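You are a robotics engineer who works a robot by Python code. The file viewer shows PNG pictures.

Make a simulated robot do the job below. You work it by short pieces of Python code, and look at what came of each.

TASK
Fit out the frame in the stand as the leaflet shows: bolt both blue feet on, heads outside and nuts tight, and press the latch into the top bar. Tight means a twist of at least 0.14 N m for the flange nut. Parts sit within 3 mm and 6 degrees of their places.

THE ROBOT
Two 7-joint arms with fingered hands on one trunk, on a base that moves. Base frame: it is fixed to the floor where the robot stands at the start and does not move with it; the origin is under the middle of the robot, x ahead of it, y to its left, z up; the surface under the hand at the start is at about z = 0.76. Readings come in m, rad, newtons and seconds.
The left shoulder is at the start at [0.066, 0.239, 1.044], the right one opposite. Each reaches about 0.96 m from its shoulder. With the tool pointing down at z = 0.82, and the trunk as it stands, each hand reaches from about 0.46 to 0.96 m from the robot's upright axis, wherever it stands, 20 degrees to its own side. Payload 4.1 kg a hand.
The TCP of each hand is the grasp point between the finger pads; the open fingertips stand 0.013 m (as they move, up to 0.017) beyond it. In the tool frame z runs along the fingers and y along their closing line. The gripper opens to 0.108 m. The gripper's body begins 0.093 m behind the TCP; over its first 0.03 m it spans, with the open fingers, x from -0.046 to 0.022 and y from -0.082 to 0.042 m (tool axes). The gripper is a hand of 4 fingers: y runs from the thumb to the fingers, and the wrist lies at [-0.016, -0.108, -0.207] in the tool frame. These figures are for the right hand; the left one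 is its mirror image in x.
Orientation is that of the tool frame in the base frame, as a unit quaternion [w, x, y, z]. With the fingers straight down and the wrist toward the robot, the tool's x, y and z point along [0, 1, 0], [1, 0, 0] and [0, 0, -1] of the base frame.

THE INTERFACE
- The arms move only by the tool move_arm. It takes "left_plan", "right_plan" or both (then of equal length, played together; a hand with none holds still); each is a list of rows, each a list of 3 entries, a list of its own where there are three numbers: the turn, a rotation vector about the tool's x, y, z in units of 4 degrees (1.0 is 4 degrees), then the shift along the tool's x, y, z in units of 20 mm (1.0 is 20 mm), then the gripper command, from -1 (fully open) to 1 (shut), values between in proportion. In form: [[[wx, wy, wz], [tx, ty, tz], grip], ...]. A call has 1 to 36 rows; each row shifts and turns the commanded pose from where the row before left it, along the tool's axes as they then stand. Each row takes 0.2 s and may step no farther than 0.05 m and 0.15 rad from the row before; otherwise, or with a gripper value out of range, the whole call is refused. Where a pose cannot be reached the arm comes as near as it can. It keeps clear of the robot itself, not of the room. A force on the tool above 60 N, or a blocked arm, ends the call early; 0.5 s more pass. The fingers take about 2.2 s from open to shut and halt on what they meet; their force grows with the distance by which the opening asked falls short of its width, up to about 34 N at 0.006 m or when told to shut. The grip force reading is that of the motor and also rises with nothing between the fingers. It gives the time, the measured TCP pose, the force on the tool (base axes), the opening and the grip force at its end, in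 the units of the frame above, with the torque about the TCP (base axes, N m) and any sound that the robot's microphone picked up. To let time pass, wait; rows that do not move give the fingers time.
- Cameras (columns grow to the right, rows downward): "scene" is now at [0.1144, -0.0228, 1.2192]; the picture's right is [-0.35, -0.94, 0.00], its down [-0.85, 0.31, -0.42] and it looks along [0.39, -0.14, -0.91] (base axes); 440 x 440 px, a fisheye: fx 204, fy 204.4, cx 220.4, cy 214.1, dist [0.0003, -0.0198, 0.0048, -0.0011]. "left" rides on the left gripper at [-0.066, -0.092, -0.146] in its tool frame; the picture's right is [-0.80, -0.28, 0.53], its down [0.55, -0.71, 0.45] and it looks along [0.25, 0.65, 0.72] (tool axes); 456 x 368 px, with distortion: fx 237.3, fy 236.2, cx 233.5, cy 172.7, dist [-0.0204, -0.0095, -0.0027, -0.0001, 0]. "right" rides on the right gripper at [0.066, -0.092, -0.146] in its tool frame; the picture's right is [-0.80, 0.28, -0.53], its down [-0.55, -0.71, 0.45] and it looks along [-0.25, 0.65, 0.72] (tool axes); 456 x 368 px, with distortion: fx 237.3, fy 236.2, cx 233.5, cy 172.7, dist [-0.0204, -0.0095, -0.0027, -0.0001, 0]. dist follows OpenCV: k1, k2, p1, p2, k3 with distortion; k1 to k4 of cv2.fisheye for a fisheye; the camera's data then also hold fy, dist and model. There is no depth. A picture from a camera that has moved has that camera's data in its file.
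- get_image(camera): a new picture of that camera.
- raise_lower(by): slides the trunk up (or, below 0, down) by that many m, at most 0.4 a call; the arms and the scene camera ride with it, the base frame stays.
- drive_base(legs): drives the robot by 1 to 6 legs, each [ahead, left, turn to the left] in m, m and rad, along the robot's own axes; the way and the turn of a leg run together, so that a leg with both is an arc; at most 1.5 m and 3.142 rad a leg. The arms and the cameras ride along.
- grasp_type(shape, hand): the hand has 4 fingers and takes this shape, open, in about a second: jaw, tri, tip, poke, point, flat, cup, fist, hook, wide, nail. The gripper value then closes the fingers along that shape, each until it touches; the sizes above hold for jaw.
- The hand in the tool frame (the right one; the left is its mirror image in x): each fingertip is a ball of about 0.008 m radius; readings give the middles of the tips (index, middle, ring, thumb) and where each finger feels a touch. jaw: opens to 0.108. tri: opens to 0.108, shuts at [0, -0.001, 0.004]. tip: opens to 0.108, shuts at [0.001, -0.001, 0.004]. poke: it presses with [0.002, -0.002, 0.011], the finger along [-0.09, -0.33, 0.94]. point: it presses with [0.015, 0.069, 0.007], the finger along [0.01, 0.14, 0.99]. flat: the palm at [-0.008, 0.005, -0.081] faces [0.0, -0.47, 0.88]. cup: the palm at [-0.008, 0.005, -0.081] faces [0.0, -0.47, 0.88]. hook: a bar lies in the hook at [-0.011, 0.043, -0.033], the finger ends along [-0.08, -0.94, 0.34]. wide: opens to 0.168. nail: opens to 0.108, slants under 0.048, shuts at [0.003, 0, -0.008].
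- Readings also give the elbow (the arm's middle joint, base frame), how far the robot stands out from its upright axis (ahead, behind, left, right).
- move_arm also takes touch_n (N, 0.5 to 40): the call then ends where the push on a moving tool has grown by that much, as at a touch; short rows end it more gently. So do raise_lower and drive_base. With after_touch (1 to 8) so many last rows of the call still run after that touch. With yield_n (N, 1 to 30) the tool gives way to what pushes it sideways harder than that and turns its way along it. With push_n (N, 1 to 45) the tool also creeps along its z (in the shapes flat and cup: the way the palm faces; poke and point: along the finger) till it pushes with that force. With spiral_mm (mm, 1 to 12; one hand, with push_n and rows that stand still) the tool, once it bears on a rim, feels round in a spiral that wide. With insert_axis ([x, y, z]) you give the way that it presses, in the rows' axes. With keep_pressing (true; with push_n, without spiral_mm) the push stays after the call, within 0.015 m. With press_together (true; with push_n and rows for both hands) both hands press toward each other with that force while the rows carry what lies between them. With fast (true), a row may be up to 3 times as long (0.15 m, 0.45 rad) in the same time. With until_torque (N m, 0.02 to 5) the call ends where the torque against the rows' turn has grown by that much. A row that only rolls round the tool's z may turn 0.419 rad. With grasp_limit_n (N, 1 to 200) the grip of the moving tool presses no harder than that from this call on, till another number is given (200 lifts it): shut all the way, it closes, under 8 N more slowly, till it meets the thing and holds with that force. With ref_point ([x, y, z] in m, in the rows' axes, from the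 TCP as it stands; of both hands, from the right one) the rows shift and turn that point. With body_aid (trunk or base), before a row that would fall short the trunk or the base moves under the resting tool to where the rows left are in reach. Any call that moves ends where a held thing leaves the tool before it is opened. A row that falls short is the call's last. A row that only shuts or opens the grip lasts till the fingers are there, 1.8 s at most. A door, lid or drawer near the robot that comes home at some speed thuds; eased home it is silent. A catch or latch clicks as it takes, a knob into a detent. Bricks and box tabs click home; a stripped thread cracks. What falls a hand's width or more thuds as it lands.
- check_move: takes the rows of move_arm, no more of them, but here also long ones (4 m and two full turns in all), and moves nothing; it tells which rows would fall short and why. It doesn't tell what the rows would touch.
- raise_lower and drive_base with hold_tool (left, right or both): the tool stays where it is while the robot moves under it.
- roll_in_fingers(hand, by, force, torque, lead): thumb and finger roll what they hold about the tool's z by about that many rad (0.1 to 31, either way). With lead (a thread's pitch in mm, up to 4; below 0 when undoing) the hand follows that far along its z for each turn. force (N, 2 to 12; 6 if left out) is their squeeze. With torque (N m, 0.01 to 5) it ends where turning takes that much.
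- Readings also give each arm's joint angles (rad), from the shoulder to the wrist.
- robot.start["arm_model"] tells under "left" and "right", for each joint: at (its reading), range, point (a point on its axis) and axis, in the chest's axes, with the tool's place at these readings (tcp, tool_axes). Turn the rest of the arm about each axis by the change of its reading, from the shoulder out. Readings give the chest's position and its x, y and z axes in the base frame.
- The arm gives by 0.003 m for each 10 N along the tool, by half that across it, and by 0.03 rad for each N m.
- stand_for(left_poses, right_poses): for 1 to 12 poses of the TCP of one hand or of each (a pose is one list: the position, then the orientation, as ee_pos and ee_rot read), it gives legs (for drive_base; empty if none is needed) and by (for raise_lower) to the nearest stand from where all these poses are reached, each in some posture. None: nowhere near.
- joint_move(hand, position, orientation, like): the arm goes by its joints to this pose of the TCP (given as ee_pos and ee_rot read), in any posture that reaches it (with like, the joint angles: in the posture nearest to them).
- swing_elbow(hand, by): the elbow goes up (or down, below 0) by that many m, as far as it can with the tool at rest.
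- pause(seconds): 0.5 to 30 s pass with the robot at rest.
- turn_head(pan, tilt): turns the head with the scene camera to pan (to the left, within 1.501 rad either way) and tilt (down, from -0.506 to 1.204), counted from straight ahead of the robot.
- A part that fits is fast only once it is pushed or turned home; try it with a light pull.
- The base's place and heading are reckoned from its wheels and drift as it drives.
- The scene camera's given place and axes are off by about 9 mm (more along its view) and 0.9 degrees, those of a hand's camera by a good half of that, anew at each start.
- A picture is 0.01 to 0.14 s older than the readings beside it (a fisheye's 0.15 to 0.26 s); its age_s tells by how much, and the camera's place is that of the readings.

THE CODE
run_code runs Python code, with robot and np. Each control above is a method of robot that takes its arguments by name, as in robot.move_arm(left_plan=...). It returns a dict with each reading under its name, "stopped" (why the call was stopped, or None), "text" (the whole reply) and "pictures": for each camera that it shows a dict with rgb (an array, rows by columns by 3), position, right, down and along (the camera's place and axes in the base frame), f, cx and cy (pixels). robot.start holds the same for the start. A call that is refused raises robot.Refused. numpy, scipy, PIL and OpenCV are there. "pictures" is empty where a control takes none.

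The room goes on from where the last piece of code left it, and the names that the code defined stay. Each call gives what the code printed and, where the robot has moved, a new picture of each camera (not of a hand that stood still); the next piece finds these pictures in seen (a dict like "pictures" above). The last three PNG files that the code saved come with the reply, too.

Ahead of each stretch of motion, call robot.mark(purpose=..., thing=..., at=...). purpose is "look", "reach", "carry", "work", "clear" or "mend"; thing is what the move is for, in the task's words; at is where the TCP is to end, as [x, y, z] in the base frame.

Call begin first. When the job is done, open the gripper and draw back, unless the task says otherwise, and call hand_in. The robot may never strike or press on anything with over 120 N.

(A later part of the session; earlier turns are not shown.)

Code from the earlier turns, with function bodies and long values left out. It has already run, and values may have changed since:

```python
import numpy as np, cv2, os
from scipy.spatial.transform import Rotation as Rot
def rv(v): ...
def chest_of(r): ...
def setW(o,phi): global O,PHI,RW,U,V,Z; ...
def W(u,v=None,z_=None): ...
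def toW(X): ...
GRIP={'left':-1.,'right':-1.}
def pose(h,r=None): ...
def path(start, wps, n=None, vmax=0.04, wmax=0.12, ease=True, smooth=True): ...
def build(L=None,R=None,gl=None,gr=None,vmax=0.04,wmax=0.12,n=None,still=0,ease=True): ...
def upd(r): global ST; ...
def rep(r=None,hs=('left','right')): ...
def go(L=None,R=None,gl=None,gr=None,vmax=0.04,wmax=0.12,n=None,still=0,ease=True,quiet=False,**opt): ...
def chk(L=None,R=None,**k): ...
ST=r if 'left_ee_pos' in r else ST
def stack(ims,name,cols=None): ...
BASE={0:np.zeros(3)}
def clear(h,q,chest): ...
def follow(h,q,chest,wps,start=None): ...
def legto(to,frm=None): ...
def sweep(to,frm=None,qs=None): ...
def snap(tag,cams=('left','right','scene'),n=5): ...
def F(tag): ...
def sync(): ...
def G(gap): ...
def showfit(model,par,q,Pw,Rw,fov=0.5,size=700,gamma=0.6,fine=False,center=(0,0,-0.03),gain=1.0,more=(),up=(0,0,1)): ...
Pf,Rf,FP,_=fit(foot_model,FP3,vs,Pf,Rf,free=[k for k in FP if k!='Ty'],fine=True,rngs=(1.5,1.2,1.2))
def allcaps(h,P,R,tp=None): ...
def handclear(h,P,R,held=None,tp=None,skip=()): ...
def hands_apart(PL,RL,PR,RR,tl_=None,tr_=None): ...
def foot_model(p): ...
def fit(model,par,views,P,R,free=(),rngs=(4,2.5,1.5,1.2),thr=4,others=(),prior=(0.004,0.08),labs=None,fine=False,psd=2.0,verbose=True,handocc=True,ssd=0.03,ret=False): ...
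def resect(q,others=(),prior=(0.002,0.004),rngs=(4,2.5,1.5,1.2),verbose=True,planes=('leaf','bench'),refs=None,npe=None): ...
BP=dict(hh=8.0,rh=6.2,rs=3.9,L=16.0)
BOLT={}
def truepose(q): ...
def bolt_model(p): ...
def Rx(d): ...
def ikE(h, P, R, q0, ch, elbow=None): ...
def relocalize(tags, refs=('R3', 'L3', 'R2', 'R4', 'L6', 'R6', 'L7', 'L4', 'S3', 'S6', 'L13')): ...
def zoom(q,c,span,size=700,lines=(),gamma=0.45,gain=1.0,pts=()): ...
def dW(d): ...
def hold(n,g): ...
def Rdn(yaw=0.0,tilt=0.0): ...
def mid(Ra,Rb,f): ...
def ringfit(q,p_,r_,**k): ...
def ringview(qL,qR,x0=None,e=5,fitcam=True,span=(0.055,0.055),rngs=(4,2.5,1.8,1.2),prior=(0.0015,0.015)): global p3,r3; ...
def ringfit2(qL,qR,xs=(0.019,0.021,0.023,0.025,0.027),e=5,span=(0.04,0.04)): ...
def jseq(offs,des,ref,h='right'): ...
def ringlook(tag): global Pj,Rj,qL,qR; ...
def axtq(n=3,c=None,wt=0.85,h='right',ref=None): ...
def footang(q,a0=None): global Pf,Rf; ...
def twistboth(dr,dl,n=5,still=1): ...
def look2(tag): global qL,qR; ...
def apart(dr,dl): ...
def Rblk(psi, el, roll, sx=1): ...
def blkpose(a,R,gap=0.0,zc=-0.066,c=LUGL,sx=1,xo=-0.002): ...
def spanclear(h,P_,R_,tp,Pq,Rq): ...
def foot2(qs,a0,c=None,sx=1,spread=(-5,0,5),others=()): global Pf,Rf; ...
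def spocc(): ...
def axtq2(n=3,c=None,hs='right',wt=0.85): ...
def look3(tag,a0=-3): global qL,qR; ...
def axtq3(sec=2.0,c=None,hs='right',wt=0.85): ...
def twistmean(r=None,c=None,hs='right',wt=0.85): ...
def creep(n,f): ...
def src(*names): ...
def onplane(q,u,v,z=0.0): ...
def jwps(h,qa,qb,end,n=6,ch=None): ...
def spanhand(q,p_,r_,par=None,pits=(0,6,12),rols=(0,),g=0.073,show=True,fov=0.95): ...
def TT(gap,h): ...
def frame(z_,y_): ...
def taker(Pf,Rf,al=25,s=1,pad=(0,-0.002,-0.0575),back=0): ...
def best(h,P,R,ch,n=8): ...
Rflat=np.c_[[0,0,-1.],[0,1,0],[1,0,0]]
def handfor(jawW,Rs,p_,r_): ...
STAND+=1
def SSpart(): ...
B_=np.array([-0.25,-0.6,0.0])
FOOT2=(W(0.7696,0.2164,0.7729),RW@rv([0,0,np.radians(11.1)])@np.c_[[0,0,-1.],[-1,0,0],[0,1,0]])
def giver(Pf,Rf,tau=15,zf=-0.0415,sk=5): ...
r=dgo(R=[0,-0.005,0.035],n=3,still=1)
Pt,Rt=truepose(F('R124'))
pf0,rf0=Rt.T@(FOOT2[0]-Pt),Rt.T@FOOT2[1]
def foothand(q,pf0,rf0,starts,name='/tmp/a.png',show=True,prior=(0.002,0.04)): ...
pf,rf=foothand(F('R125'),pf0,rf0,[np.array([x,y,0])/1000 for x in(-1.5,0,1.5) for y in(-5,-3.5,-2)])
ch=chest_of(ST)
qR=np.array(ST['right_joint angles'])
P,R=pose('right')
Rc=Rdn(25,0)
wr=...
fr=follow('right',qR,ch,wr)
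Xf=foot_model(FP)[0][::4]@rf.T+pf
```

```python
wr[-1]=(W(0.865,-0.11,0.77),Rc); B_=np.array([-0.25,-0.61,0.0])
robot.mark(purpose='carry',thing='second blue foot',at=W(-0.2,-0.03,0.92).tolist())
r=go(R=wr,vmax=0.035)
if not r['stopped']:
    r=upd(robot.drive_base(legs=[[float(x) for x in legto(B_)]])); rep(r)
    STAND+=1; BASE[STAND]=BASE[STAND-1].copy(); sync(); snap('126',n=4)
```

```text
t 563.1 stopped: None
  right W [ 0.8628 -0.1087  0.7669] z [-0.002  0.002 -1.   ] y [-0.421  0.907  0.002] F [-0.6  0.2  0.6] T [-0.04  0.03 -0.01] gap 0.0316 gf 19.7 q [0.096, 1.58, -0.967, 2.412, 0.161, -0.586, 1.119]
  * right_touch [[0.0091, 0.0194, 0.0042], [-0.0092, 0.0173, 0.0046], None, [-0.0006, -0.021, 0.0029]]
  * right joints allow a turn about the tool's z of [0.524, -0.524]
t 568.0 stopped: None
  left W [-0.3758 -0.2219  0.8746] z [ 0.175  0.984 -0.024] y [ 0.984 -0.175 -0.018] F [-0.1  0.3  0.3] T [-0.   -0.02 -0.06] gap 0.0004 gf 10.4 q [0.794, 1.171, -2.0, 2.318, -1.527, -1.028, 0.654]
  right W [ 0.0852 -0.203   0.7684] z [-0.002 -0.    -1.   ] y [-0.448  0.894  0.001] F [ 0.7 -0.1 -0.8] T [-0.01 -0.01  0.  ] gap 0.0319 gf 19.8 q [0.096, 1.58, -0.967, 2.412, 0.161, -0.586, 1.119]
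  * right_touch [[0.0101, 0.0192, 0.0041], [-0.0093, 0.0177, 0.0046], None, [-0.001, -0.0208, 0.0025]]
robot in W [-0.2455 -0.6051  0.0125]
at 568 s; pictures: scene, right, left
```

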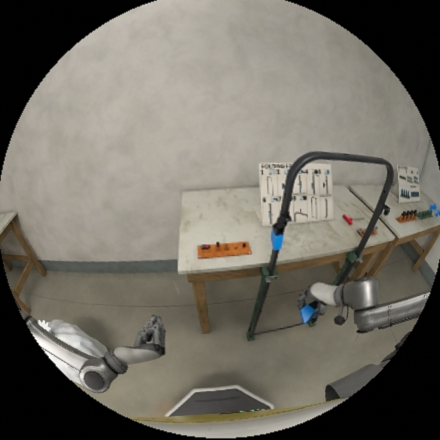

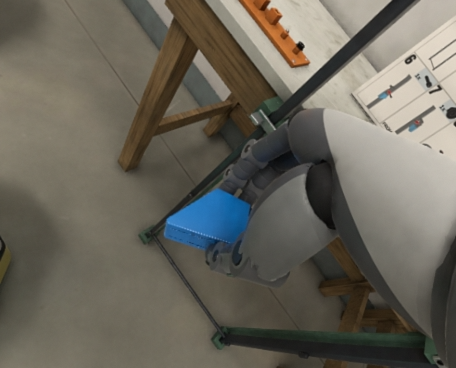

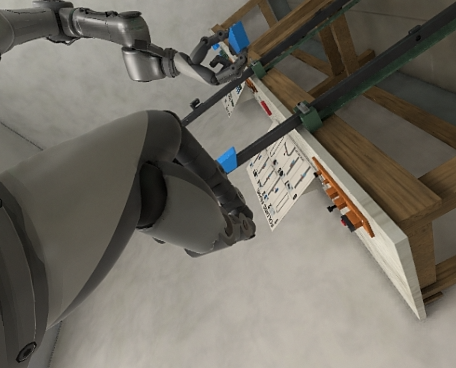

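```python
relocalize(['S126','L126','R126'])
pf,rf=foothand(F('R126'),pf,rf,[np.zeros(3)],show=False)
ch=chest_of(ST); qR=np.array(ST['right_joint angles']); qL=np.array(ST['left_joint angles'])
def hold_for(Pf,Rf,p_,r_): R=Rf@r_.T; return Pf-R@p_,R
for pos,yaw,tilt in (((-0.2,-0.02,0.9),10,15),((-0.2,-0.02,0.9),0,20),((-0.2,-0.02,0.9),10,25),((-0.22,0.03,0.88),10,20),((-0.22,0.03,0.88),0,25)):
    Rh=RW@rv([0,0,np.radians(yaw)])@rv([0,np.radians(-tilt),0])@Rflat; Ph=W(pos)
    gR=hold_for(Ph,Rh,pf,rf); gL=taker(Ph,Rh,30,1,pad=(0,0,-0.061))
    fr=follow('right',qR,ch,[(W(-0.08,-0.16,0.84),mid(pose('right')[1],gR[1],0.5)),gR]); pre=taker(Ph,Rh,30,1,pad=(0,0,-0.061),back=0.07)
    fl=follow('left',qL,ch,[(W(-0.33,-0.16,0.87),mid(pose('left')[1],pre[1],0.5)),pre,gL])
    print(pos,yaw,tilt,hands_apart(*gL,*gR,tl_=TT(0.04,'left')),'\n  R',fr[0][1:3],fr[-1],'\n  L',fl[0][:2],fl[1][:2],fl[-1])
```

```text
{'L126': 190, 'R126': 27, 'S126': 158} [ 0.0099  0.0001 -0.0196]
{'L126': 73, 'R126': 22, 'S126': 181} [ 0.0102  0.0002 -0.0188]
robot in W [-0.2633 -0.6082  0.0071]
[30.0] shift [ 0.6 -0.6 -0.1] deg [-0.4  0.3  1.4]
(-0.2, -0.02, 0.9) 10 15 (0.0061, 'th1-th1') 
  R (np.float64(0.003), (np.float64(0.1), 'wr-lugL')) (array([ 2.  ,  0.63, -2.28,  2.15,  0.69, -0.88,  2.36]), np.float64(0.0), (np.float64(0.09), 'wr-lugL'), (array([ 0.02, -0.17,  1.34]), array([-0.21, -0.13,  1.1 ]))) 
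  L (array([ 0.99,  0.94, -2.03,  2.36, -0.87, -1.11, -0.28]), np.float64(0.0)) (array([ 1.27,  0.67, -2.1 ,  2.32, -0.34, -1.43, -0.84]), np.float64(0.0)) (array([ 1.35,  0.67, -2.02,  2.18, -0.22, -1.25, -0.82]), np.float64(0.0), (np.float64(0.171), 'wr-bench'), (array([-0.63, -0.16,  1.11]), array([-0.34, -0.24,  0.97])))
(-0.2, -0.02, 0.9) 0 20 (0.0061, 'th1-th1') 
  R (np.float64(0.013), (np.float64(0.096), 'wr-lugL')) (array([ 2.06,  0.51, -2.28,  2.11,  0.91, -0.98,  2.41]), np.float64(0.0), (np.float64(0.096), 'wr-lugL'), (array([-0.03, -0.17,  1.35]), array([-0.25, -0.12,  1.09]))) 
  L (array([ 0.99,  0.99, -2.02,  2.3 , -1.03, -0.98, -0.14]), np.float64(0.0)) (array([ 1.29,  0.81, -2.15,  2.22, -0.59, -1.08, -0.7 ]), np.float64(0.0)) (array([ 1.36,  0.76, -2.08,  2.08, -0.48, -0.95, -0.67]), np.float64(0.0), (np.float64(0.149), 'wr-bench'), (array([-0.66, -0.17,  1.13]), array([-0.38, -0.21,  0.95])))
(-0.2, -0.02, 0.9) 10 25 (0.0061, 'th1-th1') 
  R (np.float64(0.012), (np.float64(0.099), 'wr-lugL')) (array([ 2.05,  0.51, -2.3 ,  2.13,  0.82, -0.98,  2.29]), np.float64(0.0), (np.float64(0.1), 'wr-lugL'), (array([-0.03, -0.17,  1.35]), array([-0.25, -0.13,  1.09]))) 
  L (array([ 0.93,  0.94, -1.99,  2.32, -0.97, -1.09, -0.19]), np.float64(0.0)) (array([ 1.14,  0.68, -2.05,  2.22, -0.54, -1.34, -0.74]), np.float64(0.0)) (array([ 1.23,  0.67, -1.97,  2.1 , -0.43, -1.19, -0.7 ]), np.float64(0.0), (np.float64(0.158), 'wr-bench'), (array([-0.65, -0.18,  1.07]), array([-0.35, -0.24,  0.93])))
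(-0.22, 0.03, 0.88) 10 20 (0.0061, 'th1-th1') 
  R (np.float64(0.008), (np.float64(0.099), 'wr-lugL')) (array([ 1.97,  0.5 , -2.27,  1.95,  0.81, -0.85,  2.23]), np.float64(0.0), (np.float64(0.087), 'wr-lugL'), (array([-0.02, -0.16,  1.32]), array([-0.25, -0.08,  1.07]))) 
  L (array([ 0.96,  0.94, -2.01,  2.34, -0.92, -1.1 , -0.23]), np.float64(0.0)) (array([ 1.23,  0.74, -2.09,  2.13, -0.47, -1.2 , -0.7 ]), np.float64(0.0)) (array([ 1.31,  0.71, -2.03,  1.99, -0.37, -1.04, -0.68]), np.float64(0.0), (np.float64(0.112), 'wr-bench'), (array([-0.65, -0.17,  1.1 ]), array([-0.36, -0.19,  0.93])))
(-0.22, 0.03, 0.88) 0 25 (0.0061, 'th1-th1') 
  R (np.float64(0.015), (np.float64(0.096), 'wr-lugL')) (array([ 1.98,  0.41, -2.24,  1.88,  1.03, -1.  ,  2.22]), np.float64(0.0), (np.float64(0.093), 'wr-lugL'), (array([-0.06, -0.16,  1.31]), array([-0.29, -0.07,  1.07]))) 
  L (array([ 0.96,  0.99, -2.  ,  2.28, -1.07, -0.97, -0.09]), np.float64(0.0)) (array([ 1.23,  0.85, -2.09,  2.  , -0.77, -0.88, -0.49]), np.float64(0.0)) (array([ 1.3 ,  0.78, -2.03,  1.86, -0.68, -0.76, -0.45]), np.float64(0.0), (np.float64(0.091), 'wr-bench'), (array([-0.68, -0.18,  1.11]), array([-0.4 , -0.16,  0.91])))
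at 568 s; pictures: none, as the robot has not moved
```

```python
PR,RR=pose('right'); PL,RL=pose('left')
for pos,yaw,tilt in (((-0.17,0.02,0.86),25,15),((-0.17,0.02,0.86),30,22),((-0.19,0.03,0.86),20,18),((-0.16,-0.02,0.84),30,15)):
    Rh=RW@rv([0,0,np.radians(yaw)])@rv([0,np.radians(-tilt),0])@Rflat; Ph=W(pos)
    gR=hold_for(Ph,Rh,pf,rf); gL=taker(Ph,Rh,30,1,pad=(0,0,-0.061))
    wr=[(W(-0.04,-0.15,0.76),mid(RR,gR[1],0.3)),(W(-0.14,-0.09,0.80),mid(RR,gR[1],0.6)),gR]
    fr=follow('right',qR,ch,wr); pre=taker(Ph,Rh,30,1,pad=(0,0,-0.061),back=0.07)
    fl=follow('left',qL,ch,[(W(-0.34,-0.15,0.86),mid(RL,pre[1],0.5)),pre,gL])
    print(pos,yaw,tilt,[handclear('right',*w,held=Xf) for w in wr],handclear('left',*gL,tp=TT(0.108,'left')),'\n  R',fr[0][:3],fr[-1],'\n  L',fl[0][:2],fl[1][:2],fl[-1])
```

```text
(-0.17, 0.02, 0.86) 25 15 [(0.0541, 'f2-clampL'), (0.0554, 'palm-footL'), (0.0704, 'wrist-footL')] (0.0333, 'f1-bench') 
  R (array([ 0.39,  1.19, -1.08,  2.4 ,  0.27, -1.02,  1.07]), np.float64(0.0), (np.float64(0.091), 'wr-lugL')) (array([ 0.91,  0.69, -1.07,  2.04,  0.55, -1.38,  1.13]), np.float64(0.0), (np.float64(0.052), 'fore-lugL'), (array([ 0.15, -0.22,  0.99]), array([-0.16, -0.09,  1.06]))) 
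  L (array([ 0.96,  0.89, -2.  ,  2.37, -0.76, -1.24, -0.3 ]), np.float64(0.0)) (array([ 1.17,  0.39, -1.95,  2.08, -0.13, -1.67, -0.81]), np.float64(0.0)) (array([ 1.23,  0.43, -1.89,  1.96, -0.06, -1.48, -0.83]), np.float64(0.0), (np.float64(0.133), 'wr-bench'), (array([-0.56, -0.16,  1.04]), array([-0.25, -0.23,  0.93])))
(-0.17, 0.02, 0.86) 30 22 [(0.0553, 'f2-clampL'), (0.0627, 'wrist-footL'), (0.0714, 'held-bench')] (0.0297, 'f1-bench') 
  R (array([ 0.4 ,  1.18, -1.1 ,  2.4 ,  0.24, -1.04,  1.04]), np.float64(0.0), (np.float64(0.093), 'wr-lugL')) (array([ 0.92,  0.68, -1.11,  2.05,  0.49, -1.41,  1.04]), np.float64(0.0), (np.float64(0.061), 'fore-lugL'), (array([ 0.14, -0.22,  0.99]), array([-0.17, -0.1 ,  1.05]))) 
  L (array([ 0.91,  0.86, -1.96,  2.35, -0.79, -1.3 , -0.28]), np.float64(0.0)) (array([ 1.06,  0.32, -1.89,  1.97, -0.24, -1.72, -0.76]), np.float64(0.0)) (array([ 1.13,  0.37, -1.83,  1.88, -0.17, -1.54, -0.77]), np.float64(0.0), (np.float64(0.13), 'wr-bench'), (array([-0.55, -0.18,  1.  ]), array([-0.23, -0.24,  0.9 ])))
(-0.19, 0.03, 0.86) 20 18 [(0.0541, 'f2-clampL'), (0.0586, 'palm-footL'), (0.0656, 'f3-parts')] (0.0198, 'f1-bench') 
  R (array([ 0.39,  1.17, -1.08,  2.4 ,  0.24, -1.06,  1.09]), np.float64(0.0), (np.float64(0.092), 'wr-lugL')) (array([ 0.94,  0.59, -1.08,  1.97,  0.48, -1.49,  1.18]), np.float64(0.0), (np.float64(0.058), 'fore-lugL'), (array([ 0.11, -0.21,  0.98]), array([-0.2 , -0.08,  1.06]))) 
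  L (array([ 0.95,  0.92, -2.  ,  2.34, -0.83, -1.18, -0.26]), np.float64(0.0)) (array([ 1.17,  0.51, -2.  ,  2.09, -0.27, -1.5 , -0.77]), np.float64(0.0)) (array([ 1.24,  0.53, -1.94,  1.95, -0.18, -1.32, -0.77]), np.float64(0.0), (np.float64(0.116), 'wr-bench'), (array([-0.6 , -0.16,  1.05]), array([-0.29, -0.21,  0.92])))
(-0.16, -0.02, 0.84) 30 15 [(0.0544, 'f2-clampL'), (0.0529, 'wrist-footL'), (0.0635, 'wrist-footL')] (0.0697, 'f1-bench') 
  R (array([ 0.4 ,  1.2 , -1.09,  2.39,  0.28, -0.99,  1.05]), np.float64(0.0), (np.float64(0.09), 'wr-lugL')) (array([ 0.84,  0.76, -1.1 ,  2.16,  0.51, -1.34,  1.11]), np.float64(0.0), (np.float64(0.073), 'wr-lugL'), (array([ 0.18, -0.25,  0.98]), array([-0.14, -0.13,  1.04]))) 
  L (array([ 0.95,  0.86, -1.98,  2.38, -0.72, -1.31, -0.32]), np.float64(0.0)) (array([ 1.05,  0.25, -1.93,  2.03, -0.14, -1.85, -0.82]), np.float64(0.0)) (array([ 1.12,  0.32, -1.86,  1.95, -0.08, -1.68, -0.84]), np.float64(0.0), (np.float64(0.165), 'wr-bench'), (array([-0.53, -0.18,  0.99]), array([-0.22, -0.27,  0.91])))
at 568 s; pictures: none, as the robot has not moved
```

```python
Rh=RW@rv([0,0,np.radians(22)])@rv([0,np.radians(-18),0])@Rflat; Ph=W(-0.18,0.02,0.865); PAD=(0,0.0,-0.061)
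gR=hold_for(Ph,Rh,pf,rf); gL=taker(Ph,Rh,30,1,pad=PAD); pre=taker(Ph,Rh,30,1,pad=PAD,back=0.055); pre2=taker(Ph,Rh,30,1,pad=PAD,back=0.09)
wr=[(W(-0.04,-0.16,0.76),mid(RR,gR[1],0.3)),(W(-0.145,-0.095,0.80),mid(RR,gR[1],0.6)),gR]
wl=[(W(-0.35,-0.17,0.86),mid(RL,pre[1],0.45)),(pre2[0]+dW([-0.02,0,0]),mid(RL,pre[1],0.9)),pre]
n=max(path((PR,RR),wr),path((PL,RL),wl))
print(n,[hands_apart(*a,*b,tl_=TT(0.045,'left'))[0] for a,b in zip(path((PL,RL),wl,n),path((PR,RR),wr,n))])
chk(L=wl,R=wr)
robot.mark(purpose='carry',thing='second blue foot',at=gR[0].tolist())
r=upd(robot.grasp_type(shape='tri',hand='left')); GRIP['left']=-1
r=go(L=wl,R=wr,gl=G(0.043),still=1)
snap('127',n=4)
```

```text
13 [0.3493, 0.3138, 0.273, 0.2333, 0.1976, 0.162, 0.1255, 0.1003, 0.0947, 0.0732, 0.0549, 0.0403, 0.0283]
13 rows: every row is in reach
t 572.9 stopped: None
  left W [-0.2423 -0.0591  0.8394] z [0.119 0.98  0.157] y [ 0.288  0.117 -0.95 ] F [0.6 0.7 0.5] T [ 0.    0.02 -0.01] gap 0.0433 gf 0.2 q [1.157, 0.473, -1.95, 2.089, -0.23, -1.559, -0.801]
  right W [-0.2203  0.0173  0.8561] z [ 0.023  0.031 -0.999] y [-0.251  0.968  0.024] F [0.3 0.8 0.3] T [-0.01  0.02 -0.02] gap 0.0316 gf 19.8 q [0.923, 0.63, -1.066, 2.033, 0.497, -1.492, 1.154]
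  * right_touch [[0.0099, 0.0193, 0.0041], [-0.0098, 0.0179, 0.0044], None, [-0.0016, -0.0205, 0.0031]]
  * left joints allow a turn about the tool's z of [1.571, -3.84]
  * right joints allow a turn about the tool's z of [1.745, -4.014]
at 573 s; pictures: scene, right, left
```

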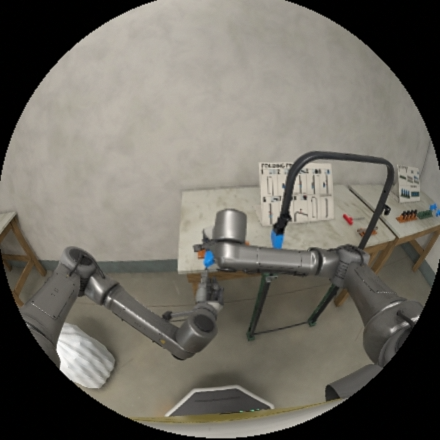

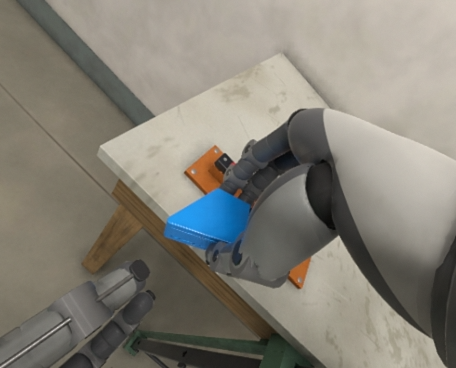

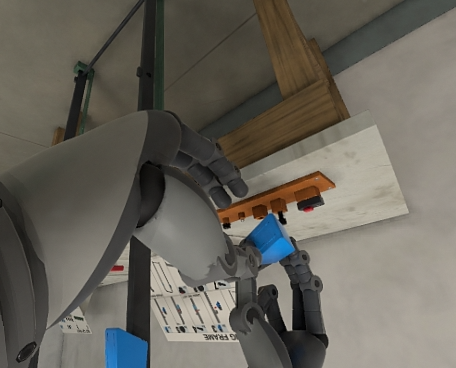

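```python
resect(F('R127')); resect(F('L127'))
pf,rf=foothand(F('R127'),pf,rf,[np.zeros(3)],show=False)
Pt,Rt=truepose(F('R127')); Pf2,Rf2=Pt+Rt@pf,Rt@rf
Pa,Ra,_,ob=fit(foot_model,FP,[(F('R127'),None),(F('L127'),None)],Pf2,Rf2,fine=True,prior=(0.003,0.04),ssd=0.005)
stack([showfit(foot_model,FP,F(t),Pa,Ra,fov=0.16/np.linalg.norm(F(t)['position']-Pa),size=700,fine=True,center=(0,0,-0.04)) for t in('R127','L127')],'/tmp/a.png')
PtL,RtL=truepose(F('L127')); gL=taker(Pa,Ra,30,1,pad=PAD)
print('left to go (tool axes) mm',(RtL.T@(gL[0]-PtL)*1000).round(1),Rot.from_matrix(RtL.T@gL[1]).as_rotvec(degrees=True).round(1))
print('right tips in foot',((np.array(ST['right_fingertips'])@Rt.T+Pt-Pa)@Ra*1000).round(1))
print(hands_apart(*gL,Pt,Rt))
```

```text
R127 pts 34 edges 23 rms 0.18 0.14 TCP err W mm [-1.3  1.9 -0.7] rot mrad [ 2.7  2.8 -0.9]
L127 pts 146 edges 39 rms 0.08 0.1 TCP err W mm [-1.1 -0.9 -2. ] rot mrad [-2.2 -3.8 -3.2]
[33.9] shift [-0.5  0.6  1.4] deg [-0.2  1.1 -0.2]
n [34, 46] rms px 0.24 moved mm [-0.3  0.3 -0.6] deg [-0.6  1.1  0.2] sd [0.13 0.22 0.28] [0.21 0.3  0.2 ] scale [-0.003  0.001] {}
left to go (tool axes) mm [-0.5  2.  59.1] [-1.1 -1.2  2.4]
right tips in foot [[ -2.5  35.4 -45.9]
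 [  1.2  31.8 -28. ]
 [-66.6   0.7   2.9]
 [ -1.3 -16.3 -41.9]]
(0.0061, 'th1-th1')
at 573 s; pictures: a.png
```

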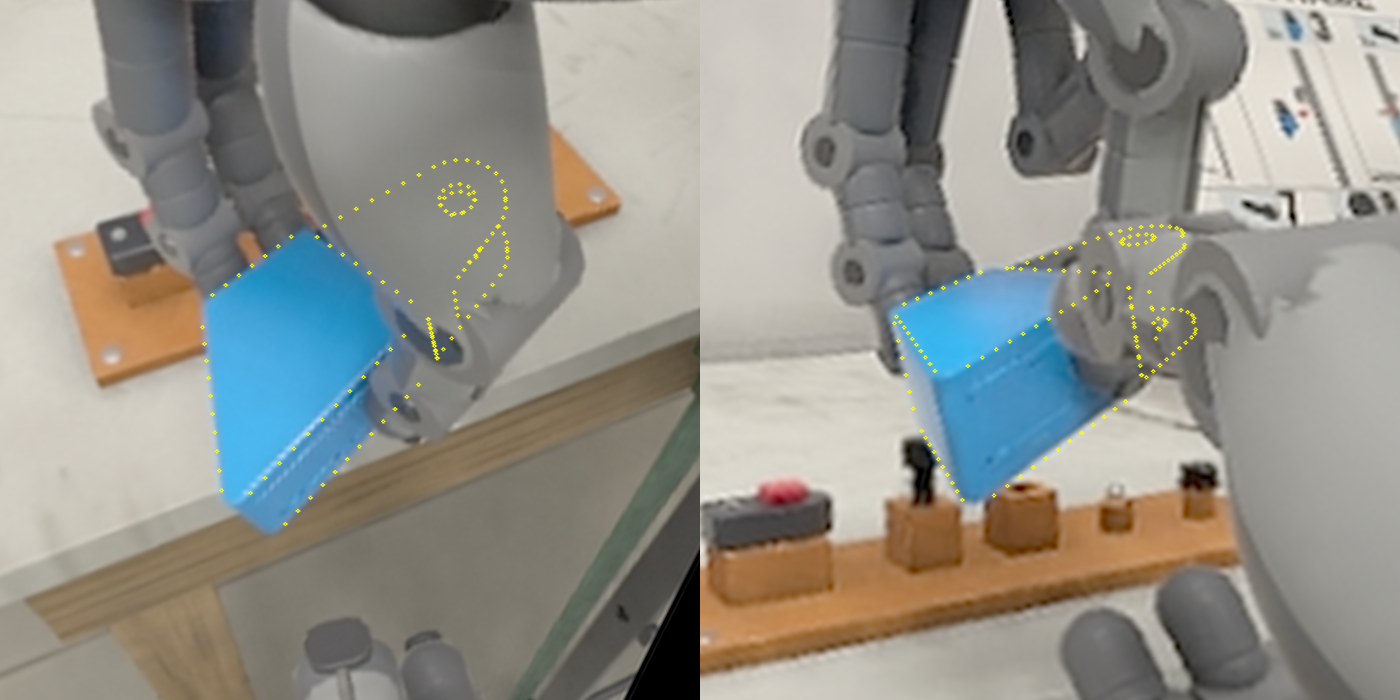

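```python
PAD=(0,0.0,-0.0598); gL=taker(Pa,Ra,30,1,pad=PAD); PL,RL=pose('left')
def corr(T,Pt,Rt,P,R): return T[0]-(Pt-P),R@Rt.T@T[1]
tg=corr(gL,PtL,RtL,PL,RL)
robot.mark(purpose='reach',thing='second blue foot',at=tg[0].tolist())
r=go(L=(tg[0]-tg[1][:,2]*0.022,tg[1]),n=3,ease=False,quiet=True)
r=go(L=tg,n=5,ease=False,touch_n=3)
snap('128',('left','right'),4); resect(F('R128')); resect(F('L128'))
Pt,Rt=truepose(F('R128')); PtL,RtL=truepose(F('L128'))
Pa,Ra,_,ob=fit(foot_model,FP,[(F('R128'),None),(F('L128'),None)],Pa,Ra,fine=True,prior=(0.002,0.02),ssd=0.005)
print('left tips in foot',((np.array(ST['left_fingertips'])@RtL.T+PtL-Pa)@Ra*1000).round(1))
stack([showfit(foot_model,FP,F(t),Pa,Ra,fov=0.16/np.linalg.norm(F(t)['position']-Pa),size=700,fine=True,center=(0,0,-0.04)) for t in('R128','L128')],'/tmp/a.png')
```

```text
t 575.5 stopped: None
  left W [-0.2344  0.0006  0.8482] z [0.102 0.986 0.13 ] y [ 0.244  0.102 -0.964] F [ 0.6 -0.1 -0.8] T [-0.04  0.02  0.02] gap 0.0433 gf 0.0 q [1.234, 0.48, -1.888, 1.984, -0.087, -1.435, -0.84]
  * right_touch [[0.0102, 0.019, 0.0034], [-0.0094, 0.0183, 0.0035], None, [-0.0006, -0.0203, 0.0028]]
  * left joints allow a turn about the tool's z of [1.745, -3.84]
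R128 pts 36 edges 22 rms 0.25 0.14 TCP err W mm [-1.1  1.6 -0.4] rot mrad [ 2.7  3.9 -0.3]
L128 pts 158 edges 30 rms 0.12 0.1 TCP err W mm [-1.  -1.  -1.4] rot mrad [-1.7 -2.8 -3. ]
n [7, 42] rms px 0.22 moved mm [-0.8 -1.6  1.8] deg [ 1.  -2.  -0.6] sd [0.24 0.46 0.34] [0.2  0.25 0.29] scale [-0.001 -0.004] {}
left tips in foot [[ 27.4   6.2 -67.3]
 [ 27.8  -2.7 -51.5]
 [ -9.6 -66.4 -64.3]
 [-31.9  -0.6 -55.8]]
at 576 s; pictures: scene, left, a.png
```

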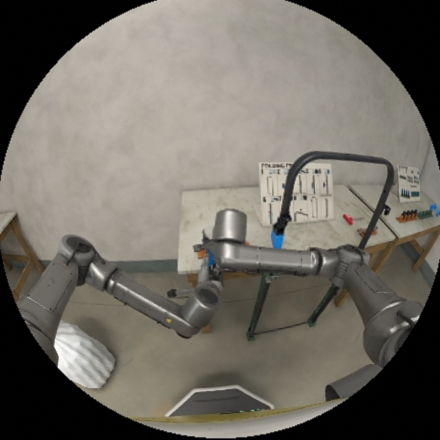

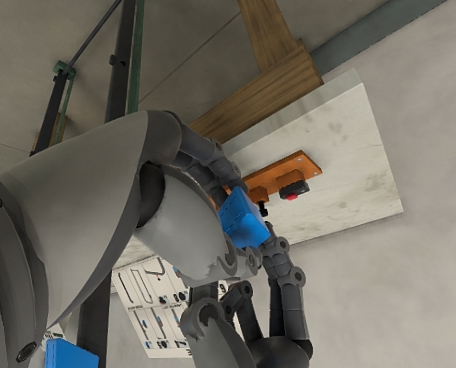

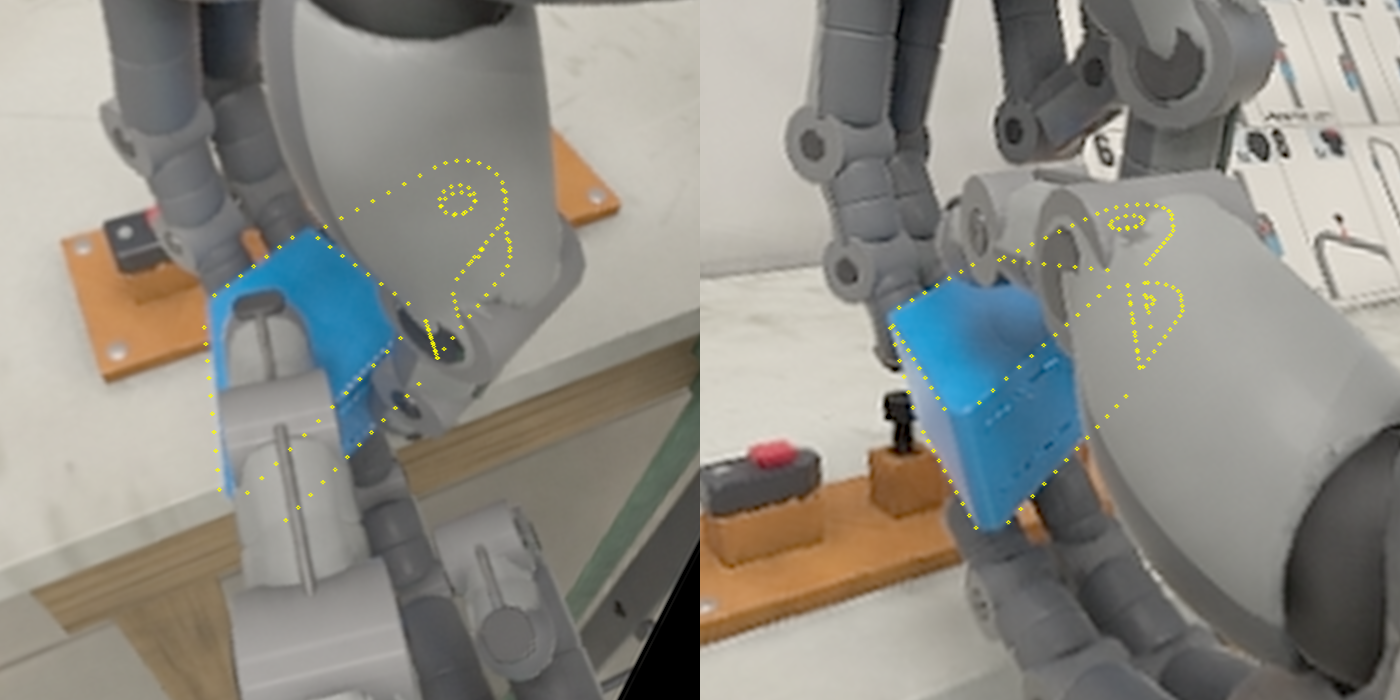

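```python
r=upd(robot.move_arm(left_plan=hold(1,1.0),grasp_limit_n=25)); GRIP['left']=1.0; rep(r)
ok=r.get('left_touch') and sum(t is not None for t in r['left_touch'])==3 and r['left_grip_force']>20 and r['left_finger_gap']>0.015
print(ok)
if ok:
    r=upd(robot.move_arm(right_plan=hold(1,G(0.055)))); GRIP['right']=G(0.055); rep(r)
    snap('129',('left','right'),4); resect(F('R129')); resect(F('L129'))
    Pa,Ra,_,ob=fit(foot_model,FP,[(F('R129'),None),(F('L129'),None)],Pa,Ra,fine=True,prior=(0.002,0.04),ssd=0.005)
    PtL,RtL=truepose(F('L129')); pfl,rfl=RtL.T@(Pa-PtL),RtL.T@Ra
    print('left tips in foot',((np.array(ST['left_fingertips'])-pfl)@rfl*1000).round(1))
    stack([showfit(foot_model,FP,F(t),Pa,Ra,fov=0.16/np.linalg.norm(F(t)['position']-Pa),size=700,fine=True,center=(0,0,-0.04)) for t in('R129','L129')],'/tmp/a.png')
```

```text
t 577.4 stopped: None
  left W [-0.2344  0.0005  0.848 ] z [0.101 0.986 0.13 ] y [ 0.245  0.102 -0.964] F [ 0.5 -0.2  0. ] T [-0.01  0.01  0.03] gap 0.0233 gf 24.7 q [1.234, 0.48, -1.888, 1.984, -0.087, -1.435, -0.84]
  right W [-0.2203  0.0171  0.8562] z [ 0.021  0.031 -0.999] y [-0.251  0.968  0.025] F [-0.  -0.1 -1. ] T [ 0.04 -0.04 -0.06] gap 0.0316 gf 19.5 q [0.922, 0.63, -1.066, 2.033, 0.496, -1.492, 1.154]
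  * left_mean force [0.18, 0.21, -0.34]
  * left_touch [[-0.0088, 0.0168, 0.0033], [0.008, 0.0162, 0.0041], None, [-0.0002, -0.0105, 0.0018]]
  * right_mean force [-0.32, -0.13, 0.22]
  * right_touch [[0.0092, 0.0192, 0.0039], [-0.0084, 0.0176, 0.0035], None, [-0.0015, -0.0204, 0.0035]]
  * left joints allow a turn about the tool's z of [1.745, -3.84]
True
t 579.1 stopped: None
  left W [-0.2344  0.0003  0.8479] z [0.102 0.986 0.13 ] y [ 0.244  0.102 -0.964] F [-0.3 -0.6  0.4] T [-0.   -0.01  0.03] gap 0.0228 gf 24.7 q [1.234, 0.48, -1.888, 1.984, -0.087, -1.436, -0.84]
  right W [-0.2202  0.0173  0.8562] z [ 0.023  0.031 -0.999] y [-0.251  0.968  0.024] F [0.5 0.6 1.2] T [-0.02  0.03  0.  ] gap 0.0546 gf 0.0 q [0.923, 0.63, -1.066, 2.033, 0.496, -1.492, 1.154]
  * left_mean force [0.24, 0.29, 0.01]
  * left_touch [[-0.01, 0.0162, 0.004], [0.0093, 0.0159, 0.0037], None, [0.0006, -0.0106, 0.002]]
  * right_mean force [-0.15, 0.0, 0.24]
  * right joints allow a turn about the tool's z of [1.745, -4.014]
R129 pts 34 edges 20 rms 0.23 0.11 TCP err W mm [-1.4  1.9 -0.5] rot mrad [ 2.4  2.9 -1.3]
L129 pts 148 edges 29 rms 0.14 0.08 TCP err W mm [-1.  -1.  -1.4] rot mrad [-2.3 -2.6 -3.3]
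n [25, 32] rms px 0.22 moved mm [ 1.2  0.1 -0.8] deg [ 1.  -0.2  1.2] sd [0.14 0.26 0.4 ] [0.18 0.35 0.38] scale [-0.001 -0.003] {}
left tips in foot [[ 18.    4.4 -67.9]
 [ 18.9  -3.2 -52.2]
 [ -8.3 -78.6 -70.4]
 [-18.7  -1.2 -59.3]]
at 579 s; pictures: scene, right, left, a.png
```

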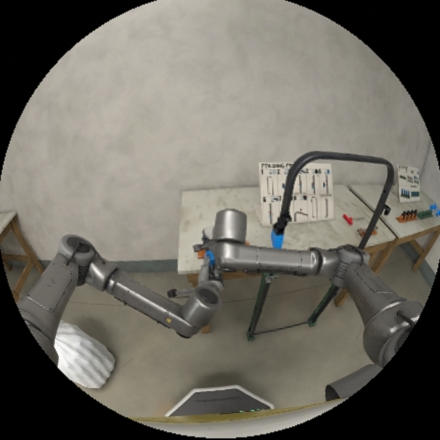

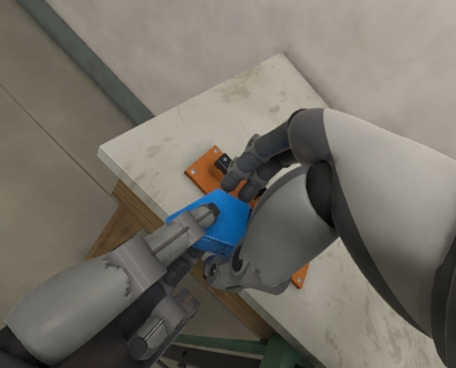

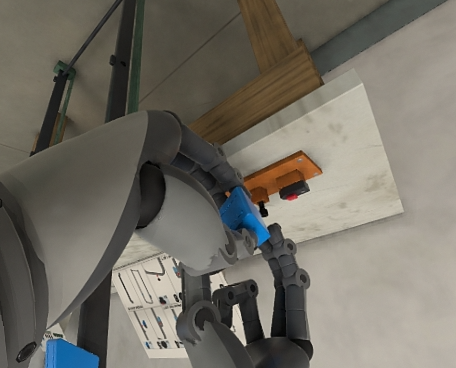

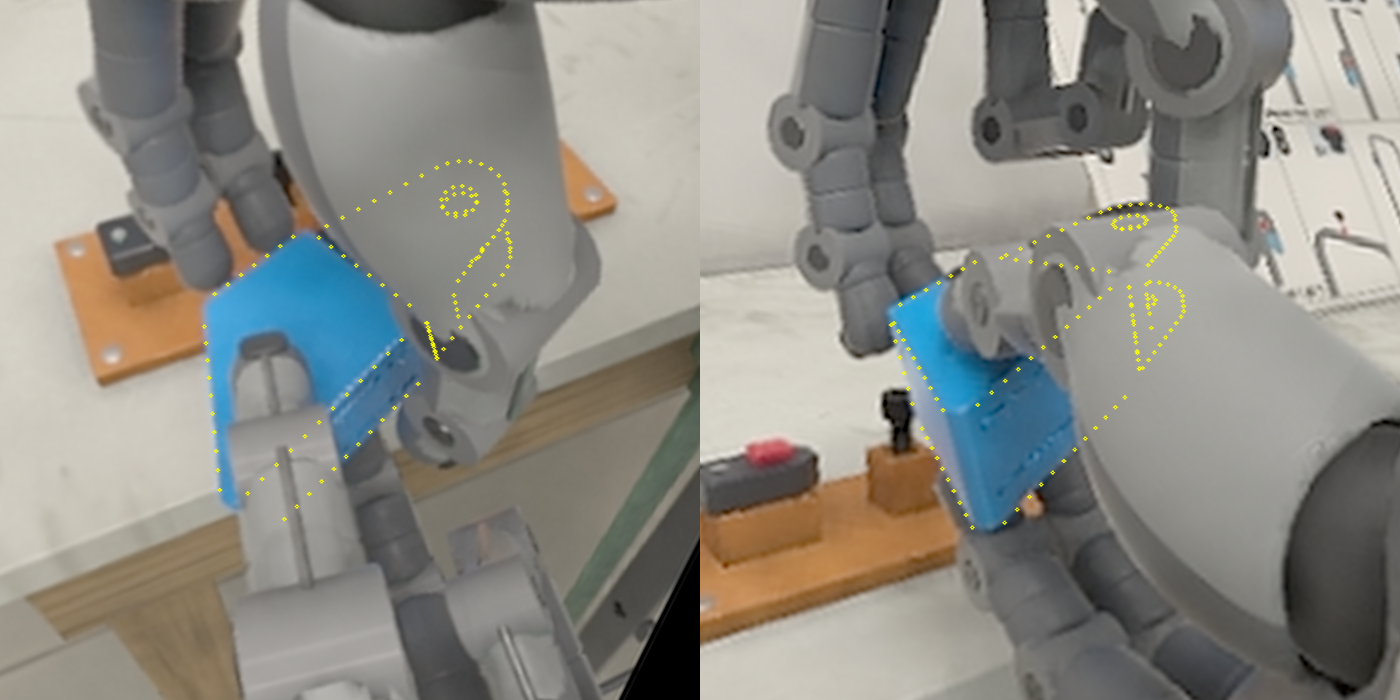

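```python
ch=chest_of(ST); qR=np.array(ST['right_joint angles']); qL=np.array(ST['left_joint angles']); PR,RR=pose('right'); PL,RL=pose('left')
Rup=RW@rfl.T; print((RW.T@Rup).T.round(3))
b1=np.array(BOLT['b1']) if not isinstance(BOLT['b1'],tuple) else BOLT['b1']; print(b1, BP)
Xl=foot_model(FP)[0][::4]@rfl.T+pfl
wl=[(PL+Ra@[0.008,-0.005,-0.03],RL),(W(-0.33,-0.08,0.85),mid(RL,Rup,0.3)),(W(-0.39,-0.19,0.88),Rup)]
for x,w in zip(follow('left',qL,ch,wl),wl): print('L',x,handclear('left',*w,held=Xl))
for yaw in (-10,10,25,45):
    Rb_=Rdn(yaw,0); wr=[(PR+dW([0.003,0,0.035]),RR),(W(-0.2,0.09,0.88),mid(RR,Rb_,0.8)),(W(-0.1935,0.1274,0.835),Rb_),(W(-0.1935,0.1274,0.806),Rb_)]
    fr=follow('right',qR,ch,wr); print(yaw,[x[2] for x in fr],fr[-1][0],fr[-1][3],handclear('right',*wr[-1],tp=TT(0.03,'right'),skip=('parts',)))
```

```text
[[ 0.031 -0.468  0.883]
 [ 0.999 -0.013 -0.042]
 [ 0.031  0.884  0.467]]
[-0.1935  0.1274  0.7981] {'hh': 8.0, 'rh': 6.25, 'rs': 3.95, 'L': 33.0, 'ch': 1.2}
L (array([ 1.2 ,  0.52, -1.93,  2.  , -0.15, -1.43, -0.82]), np.float64(0.0), (np.float64(0.131), 'wr-bench'), (array([-0.6 , -0.17,  1.03]), array([-0.29, -0.23,  0.91]))) (0.0575, 'f1-bench')
L (array([ 1.03,  0.8 , -1.98,  2.16, -0.71, -1.28, -0.5 ]), np.float64(0.0), (np.float64(0.151), 'wr-bench'), (array([-0.71, -0.23,  1.02]), array([-0.41, -0.3 ,  0.9 ]))) (0.1208, 'f1-bench')
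L (array([ 0.76,  0.95, -1.95,  2.01, -1.73, -1.38,  0.48]), np.float64(0.0), (np.float64(0.204), 'wr-bench'), (array([-0.77, -0.31,  0.98]), array([-0.5 , -0.38,  0.8 ]))) (0.2363, 'held-bench')
-10 [(np.float64(0.06), 'fore-lugL'), (np.float64(0.028), 'fore-lugL'), (np.float64(0.014), 'fore-lugL'), (np.float64(0.016), 'fore-lugL')] [ 0.98  0.48 -1.06  1.54  0.45 -1.45  1.34] (array([ 0.07, -0.19,  0.98]), array([-0.2 ,  0.02,  1.01])) (0.0248, 'th1-tray')
10 [(np.float64(0.06), 'fore-lugL'), (np.float64(0.017), 'fore-lugL'), (np.float64(-0.006), 'fore-lugL'), (np.float64(-0.006), 'fore-lugL')] [ 0.96  0.55 -1.05  1.58  0.56 -1.23  1.02] (array([ 0.1 , -0.2 ,  0.98]), array([-0.16,  0.02,  1.01])) (0.0248, 'th1-tray')
25 [(np.float64(0.06), 'fore-lugL'), (np.float64(0.007), 'fore-lugL'), (np.float64(-0.026), 'fore-lugL'), (np.float64(-0.026), 'fore-lugL')] [ 0.97  0.6  -1.04  1.58  0.71 -1.08  0.73] (array([ 0.11, -0.2 ,  0.99]), array([-0.13,  0.04,  1.01])) (0.0248, 'th1-tray')
45 [(np.float64(0.06), 'fore-lugL'), (np.float64(-0.003), 'fore-lugL'), (np.float64(-0.046), 'fore-lugL'), (np.float64(-0.052), 'fore-lugL')] [ 1.02  0.64 -1.05  1.53  1.03 -0.94  0.27] (array([ 0.12, -0.19,  1.02]), array([-0.11,  0.06,  1.01])) (0.0248, 'th1-tray')
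at 579 s; pictures: none, as the robot has not moved
```

```python
for yaw in (-20,-30,-40):
    Rb_=Rdn(yaw,0); wr=[(PR+dW([0.003,0,0.035]),RR),(W(-0.215,0.08,0.88),mid(RR,Rb_,0.9)),(W(-0.1935,0.1274,0.835),Rb_),(W(-0.1935,0.1274,0.806),Rb_)]
    fr=follow('right',qR,ch,wr); print(yaw,[float(x[2][0]) for x in fr],[float(x[1]) for x in fr],fr[-1][0],fr[-1][3])
for yaw in (0,-15):
  for ez in (0.95,0.9,0.86):
    q=ikE('right',W(-0.1935,0.1274,0.806),Rdn(yaw,0),[0.7,0.2,-0.6,1.5,0.3,-1.45,0.8],ch,W(0.0,-0.22,ez)); print(yaw,ez,q.round(2),clear('right',q,ch))
```

```text
-20 [0.06, 0.042, 0.022, 0.024] [0.0, 0.0, 0.0, 0.0] [ 0.99  0.43 -1.06  1.5   0.42 -1.55  1.48] (array([ 0.05, -0.19,  0.98]), array([-0.22,  0.02,  1.01]))
-30 [0.06, 0.047, 0.03, 0.032] [0.0, 0.0, 0.0, 0.0] [ 1.01  0.38 -1.06  1.44  0.41 -1.66  1.62] (array([ 0.03, -0.19,  0.98]), array([-0.23,  0.03,  1.01]))
-40 [0.06, 0.052, 0.038, 0.041] [0.0, 0.0, 0.0, 0.0] [ 1.02  0.33 -1.04  1.37  0.4  -1.75  1.74] (array([ 0.01, -0.18,  0.98]), array([-0.25,  0.03,  1.01]))
0 0.95 [ 0.81  0.33 -0.74  1.52  0.29 -1.45  0.91] (np.float64(0.029), 'fore-lugL', array([ 0.03, -0.23,  0.91]), array([-0.18,  0.02,  1.01]))
0 0.9 [ 0.77  0.24 -0.63  1.5   0.2  -1.47  0.81] (np.float64(0.038), 'fore-lugL', array([ 0.01, -0.24,  0.9 ]), array([-0.18,  0.02,  1.01]))
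0 0.86 [ 0.75  0.2  -0.57  1.49  0.15 -1.48  0.76] (np.float64(0.044), 'fore-lugL', array([-0.  , -0.24,  0.89]), array([-0.18,  0.02,  1.01]))
-15 0.95 [ 0.85  0.31 -0.81  1.48  0.23 -1.57  1.2 ] (np.float64(0.041), 'fore-lugL', array([ 0.02, -0.22,  0.93]), array([-0.21,  0.02,  1.01]))
-15 0.9 [ 0.81  0.23 -0.7   1.45  0.13 -1.58  1.1 ] (np.float64(0.051), 'fore-lugL', array([-0.  , -0.23,  0.91]), array([-0.21,  0.02,  1.01]))
-15 0.86 [ 0.79  0.19 -0.64  1.44  0.07 -1.59  1.04] (np.float64(0.058), 'fore-lugL', array([-0.01, -0.24,  0.9 ]), array([-0.21,  0.02,  1.01]))
at 579 s; pictures: none, as the robot has not moved
```

```python
Rb_=Rdn(-30,0)
wr=[(PR+dW([0.003,0,0.02]),RR),(PR+dW([0.003,0.005,0.04]),mid(RR,Rb_,0.1)),(W(-0.215,0.075,0.885),mid(RR,Rb_,0.85)),(W(-0.204,0.105,0.855),Rb_)]
wl=[(PL+Ra@[0.004,-0.001,-0.01],RL),(PL+Ra@[0.012,-0.005,-0.035],RL),(W(-0.33,-0.08,0.85),mid(RL,Rup,0.3)),(W(-0.39,-0.20,0.885),Rup)]
n=max(path((PR,RR),wr),path((PL,RL),wl))+1
pl,pr=path((PL,RL),wl,n),path((PR,RR),wr,n)
def heldapart(PL,RL,X,PR,RR,h='right'):
    c,nm=allcaps(h,PR,RR); Xw=X@RL.T+PL; o=9
    for a,b,r_ in c:
        t=np.clip((Xw-a)@(b-a)/((b-a)@(b-a)),0,1); o=min(o,np.linalg.norm(Xw-a-t[:,None]*(b-a),axis=1).min()-r_)
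    return round(float(o),4)
print(n,[(hands_apart(*a,*b)[0],heldapart(*a,Xl,*b)) for a,b in zip([(PL,RL)]+pl,[(PR,RR)]+pr)])
chk(L=wl,R=wr,n=n)
```

```text
15 [(0.0085, 0.0058), (0.019, 0.0021), (0.0461, 0.0106), (0.0687, 0.0147), (0.0825, 0.0305), (0.0987, 0.0528), (0.1147, 0.075), (0.128, 0.0901), (0.1433, 0.1067), (0.1569, 0.117), (0.1721, 0.1319), (0.1884, 0.1496), (0.2016, 0.1649), (0.2112, 0.178), (0.2197, 0.1924), (0.2253, 0.2017)]
15 rows: every row is in reach
at 579 s; pictures: scene
```

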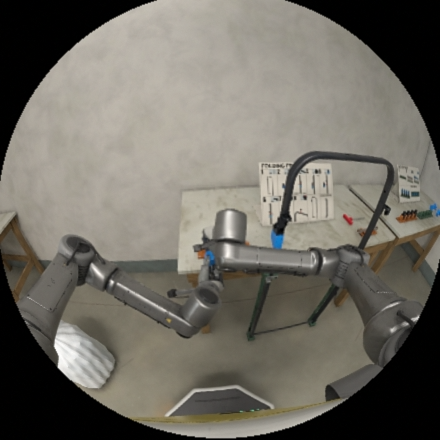

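```python
wl[0]=(PL+Ra@[0.007,0.0015,-0.007],RL); wr[0]=(PR+dW([0.003,-0.002,0.02]),RR)
robot.mark(purpose='reach',thing='bolt',at=W(-0.1935,0.1274,0.806).tolist())
kw=build(L=wl,R=wr,n=n+1,still=1)
for k,row in enumerate(kw['right_plan']):
    if k>=5: row[2]=G(0.032)
r=upd(robot.move_arm(**kw)); GRIP['right']=G(0.032); rep(r); print(toW(r['right_elbow']),clear('right',np.array(r['right_joint angles']),chest_of(r)))
snap('130',('right','scene'),5); resect(F('R130'))
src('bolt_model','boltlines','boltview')
```

```text
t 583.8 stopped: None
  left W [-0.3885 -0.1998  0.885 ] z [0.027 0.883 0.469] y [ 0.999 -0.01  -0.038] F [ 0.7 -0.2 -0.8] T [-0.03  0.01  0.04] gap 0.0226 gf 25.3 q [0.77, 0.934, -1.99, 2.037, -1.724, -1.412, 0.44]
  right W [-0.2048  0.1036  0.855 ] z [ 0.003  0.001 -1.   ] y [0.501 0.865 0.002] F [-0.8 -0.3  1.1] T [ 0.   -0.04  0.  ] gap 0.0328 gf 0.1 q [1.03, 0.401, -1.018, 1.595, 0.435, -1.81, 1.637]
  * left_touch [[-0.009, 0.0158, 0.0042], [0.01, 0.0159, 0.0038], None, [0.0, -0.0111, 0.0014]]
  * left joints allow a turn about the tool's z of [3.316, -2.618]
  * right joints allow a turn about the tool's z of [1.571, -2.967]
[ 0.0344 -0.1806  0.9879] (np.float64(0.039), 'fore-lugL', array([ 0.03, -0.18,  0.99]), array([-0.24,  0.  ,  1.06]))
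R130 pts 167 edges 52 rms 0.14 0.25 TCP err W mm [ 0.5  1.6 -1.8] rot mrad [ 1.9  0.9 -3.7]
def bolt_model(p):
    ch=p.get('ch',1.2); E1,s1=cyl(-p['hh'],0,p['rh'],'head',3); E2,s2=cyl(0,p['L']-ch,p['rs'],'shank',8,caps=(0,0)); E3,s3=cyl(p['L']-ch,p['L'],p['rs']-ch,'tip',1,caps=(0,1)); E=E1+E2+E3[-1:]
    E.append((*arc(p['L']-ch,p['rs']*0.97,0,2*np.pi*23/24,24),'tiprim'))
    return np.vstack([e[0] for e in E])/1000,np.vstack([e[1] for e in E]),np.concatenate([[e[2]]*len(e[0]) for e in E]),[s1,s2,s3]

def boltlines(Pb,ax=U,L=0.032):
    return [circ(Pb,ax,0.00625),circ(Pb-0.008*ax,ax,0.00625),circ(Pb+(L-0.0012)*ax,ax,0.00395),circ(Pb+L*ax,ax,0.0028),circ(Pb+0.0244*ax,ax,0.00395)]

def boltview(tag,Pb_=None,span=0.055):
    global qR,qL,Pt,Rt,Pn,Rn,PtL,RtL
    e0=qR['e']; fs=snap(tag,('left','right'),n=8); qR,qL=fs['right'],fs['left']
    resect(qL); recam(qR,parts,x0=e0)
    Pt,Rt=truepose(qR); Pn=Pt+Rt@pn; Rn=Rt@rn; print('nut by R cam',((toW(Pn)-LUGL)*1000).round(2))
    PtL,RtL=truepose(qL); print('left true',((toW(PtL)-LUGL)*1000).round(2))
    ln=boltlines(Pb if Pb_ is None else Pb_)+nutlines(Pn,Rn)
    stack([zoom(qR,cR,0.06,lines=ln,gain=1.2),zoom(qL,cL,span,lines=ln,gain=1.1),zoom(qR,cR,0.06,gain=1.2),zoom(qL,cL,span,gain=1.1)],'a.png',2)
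at 584 s; pictures: scene, right, left
```

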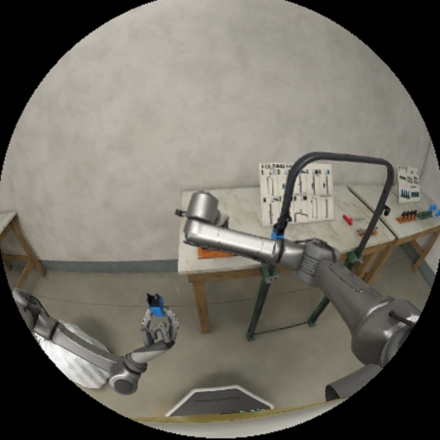

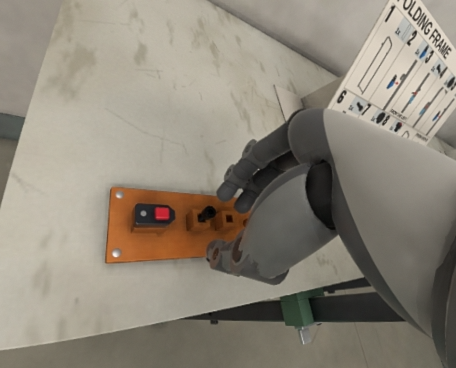

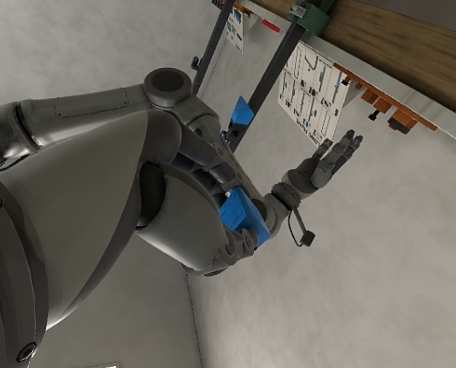

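```python
snap('130',('left',),5); resect(F('L130'))
Rbolt=RW@np.c_[[0,0,-1.],[0,1,0],[1,0,0]]
Pb1,Rb1,_,ob=fit(bolt_model,BP,[(F('R130'),None),(F('L130'),None)],W(b1),Rbolt,fine=True,prior=(0.001,0.02),ssd=0.01,labs=['head']); print(toW(Pb1),(RW.T@Rb1[:,0]).round(3))
stack([showfit(bolt_model,BP,F(t),Pb1,Rb1,fov=0.07/np.linalg.norm(F(t)['position']-Pb1),size=700,fine=True,center=(0,0,0),gain=1.3) for t in('R130','L130')],'/tmp/a.png')
stack([zoom(F('R130'),W(-0.245,0.127,0.79),0.07,size=800,gamma=0.7)],'/tmp/b.png')
```

```text
L130 pts 143 edges 238 rms 0.11 0.24 TCP err W mm [-1.   0.6 -0.2] rot mrad [ 3.1  3.  -6. ]
n [15, 12] rms px 0.22 moved mm [-0.   0.1  0. ] deg [0.1 0.3 0.4] sd [0.3  0.34 1.  ] [1.13 1.11 1.09] scale [-0.011 -0.003] {}
[-0.1935  0.1275  0.7981] [-0.005  0.008 -1.   ]
at 584 s; pictures: a.png, b.png
```

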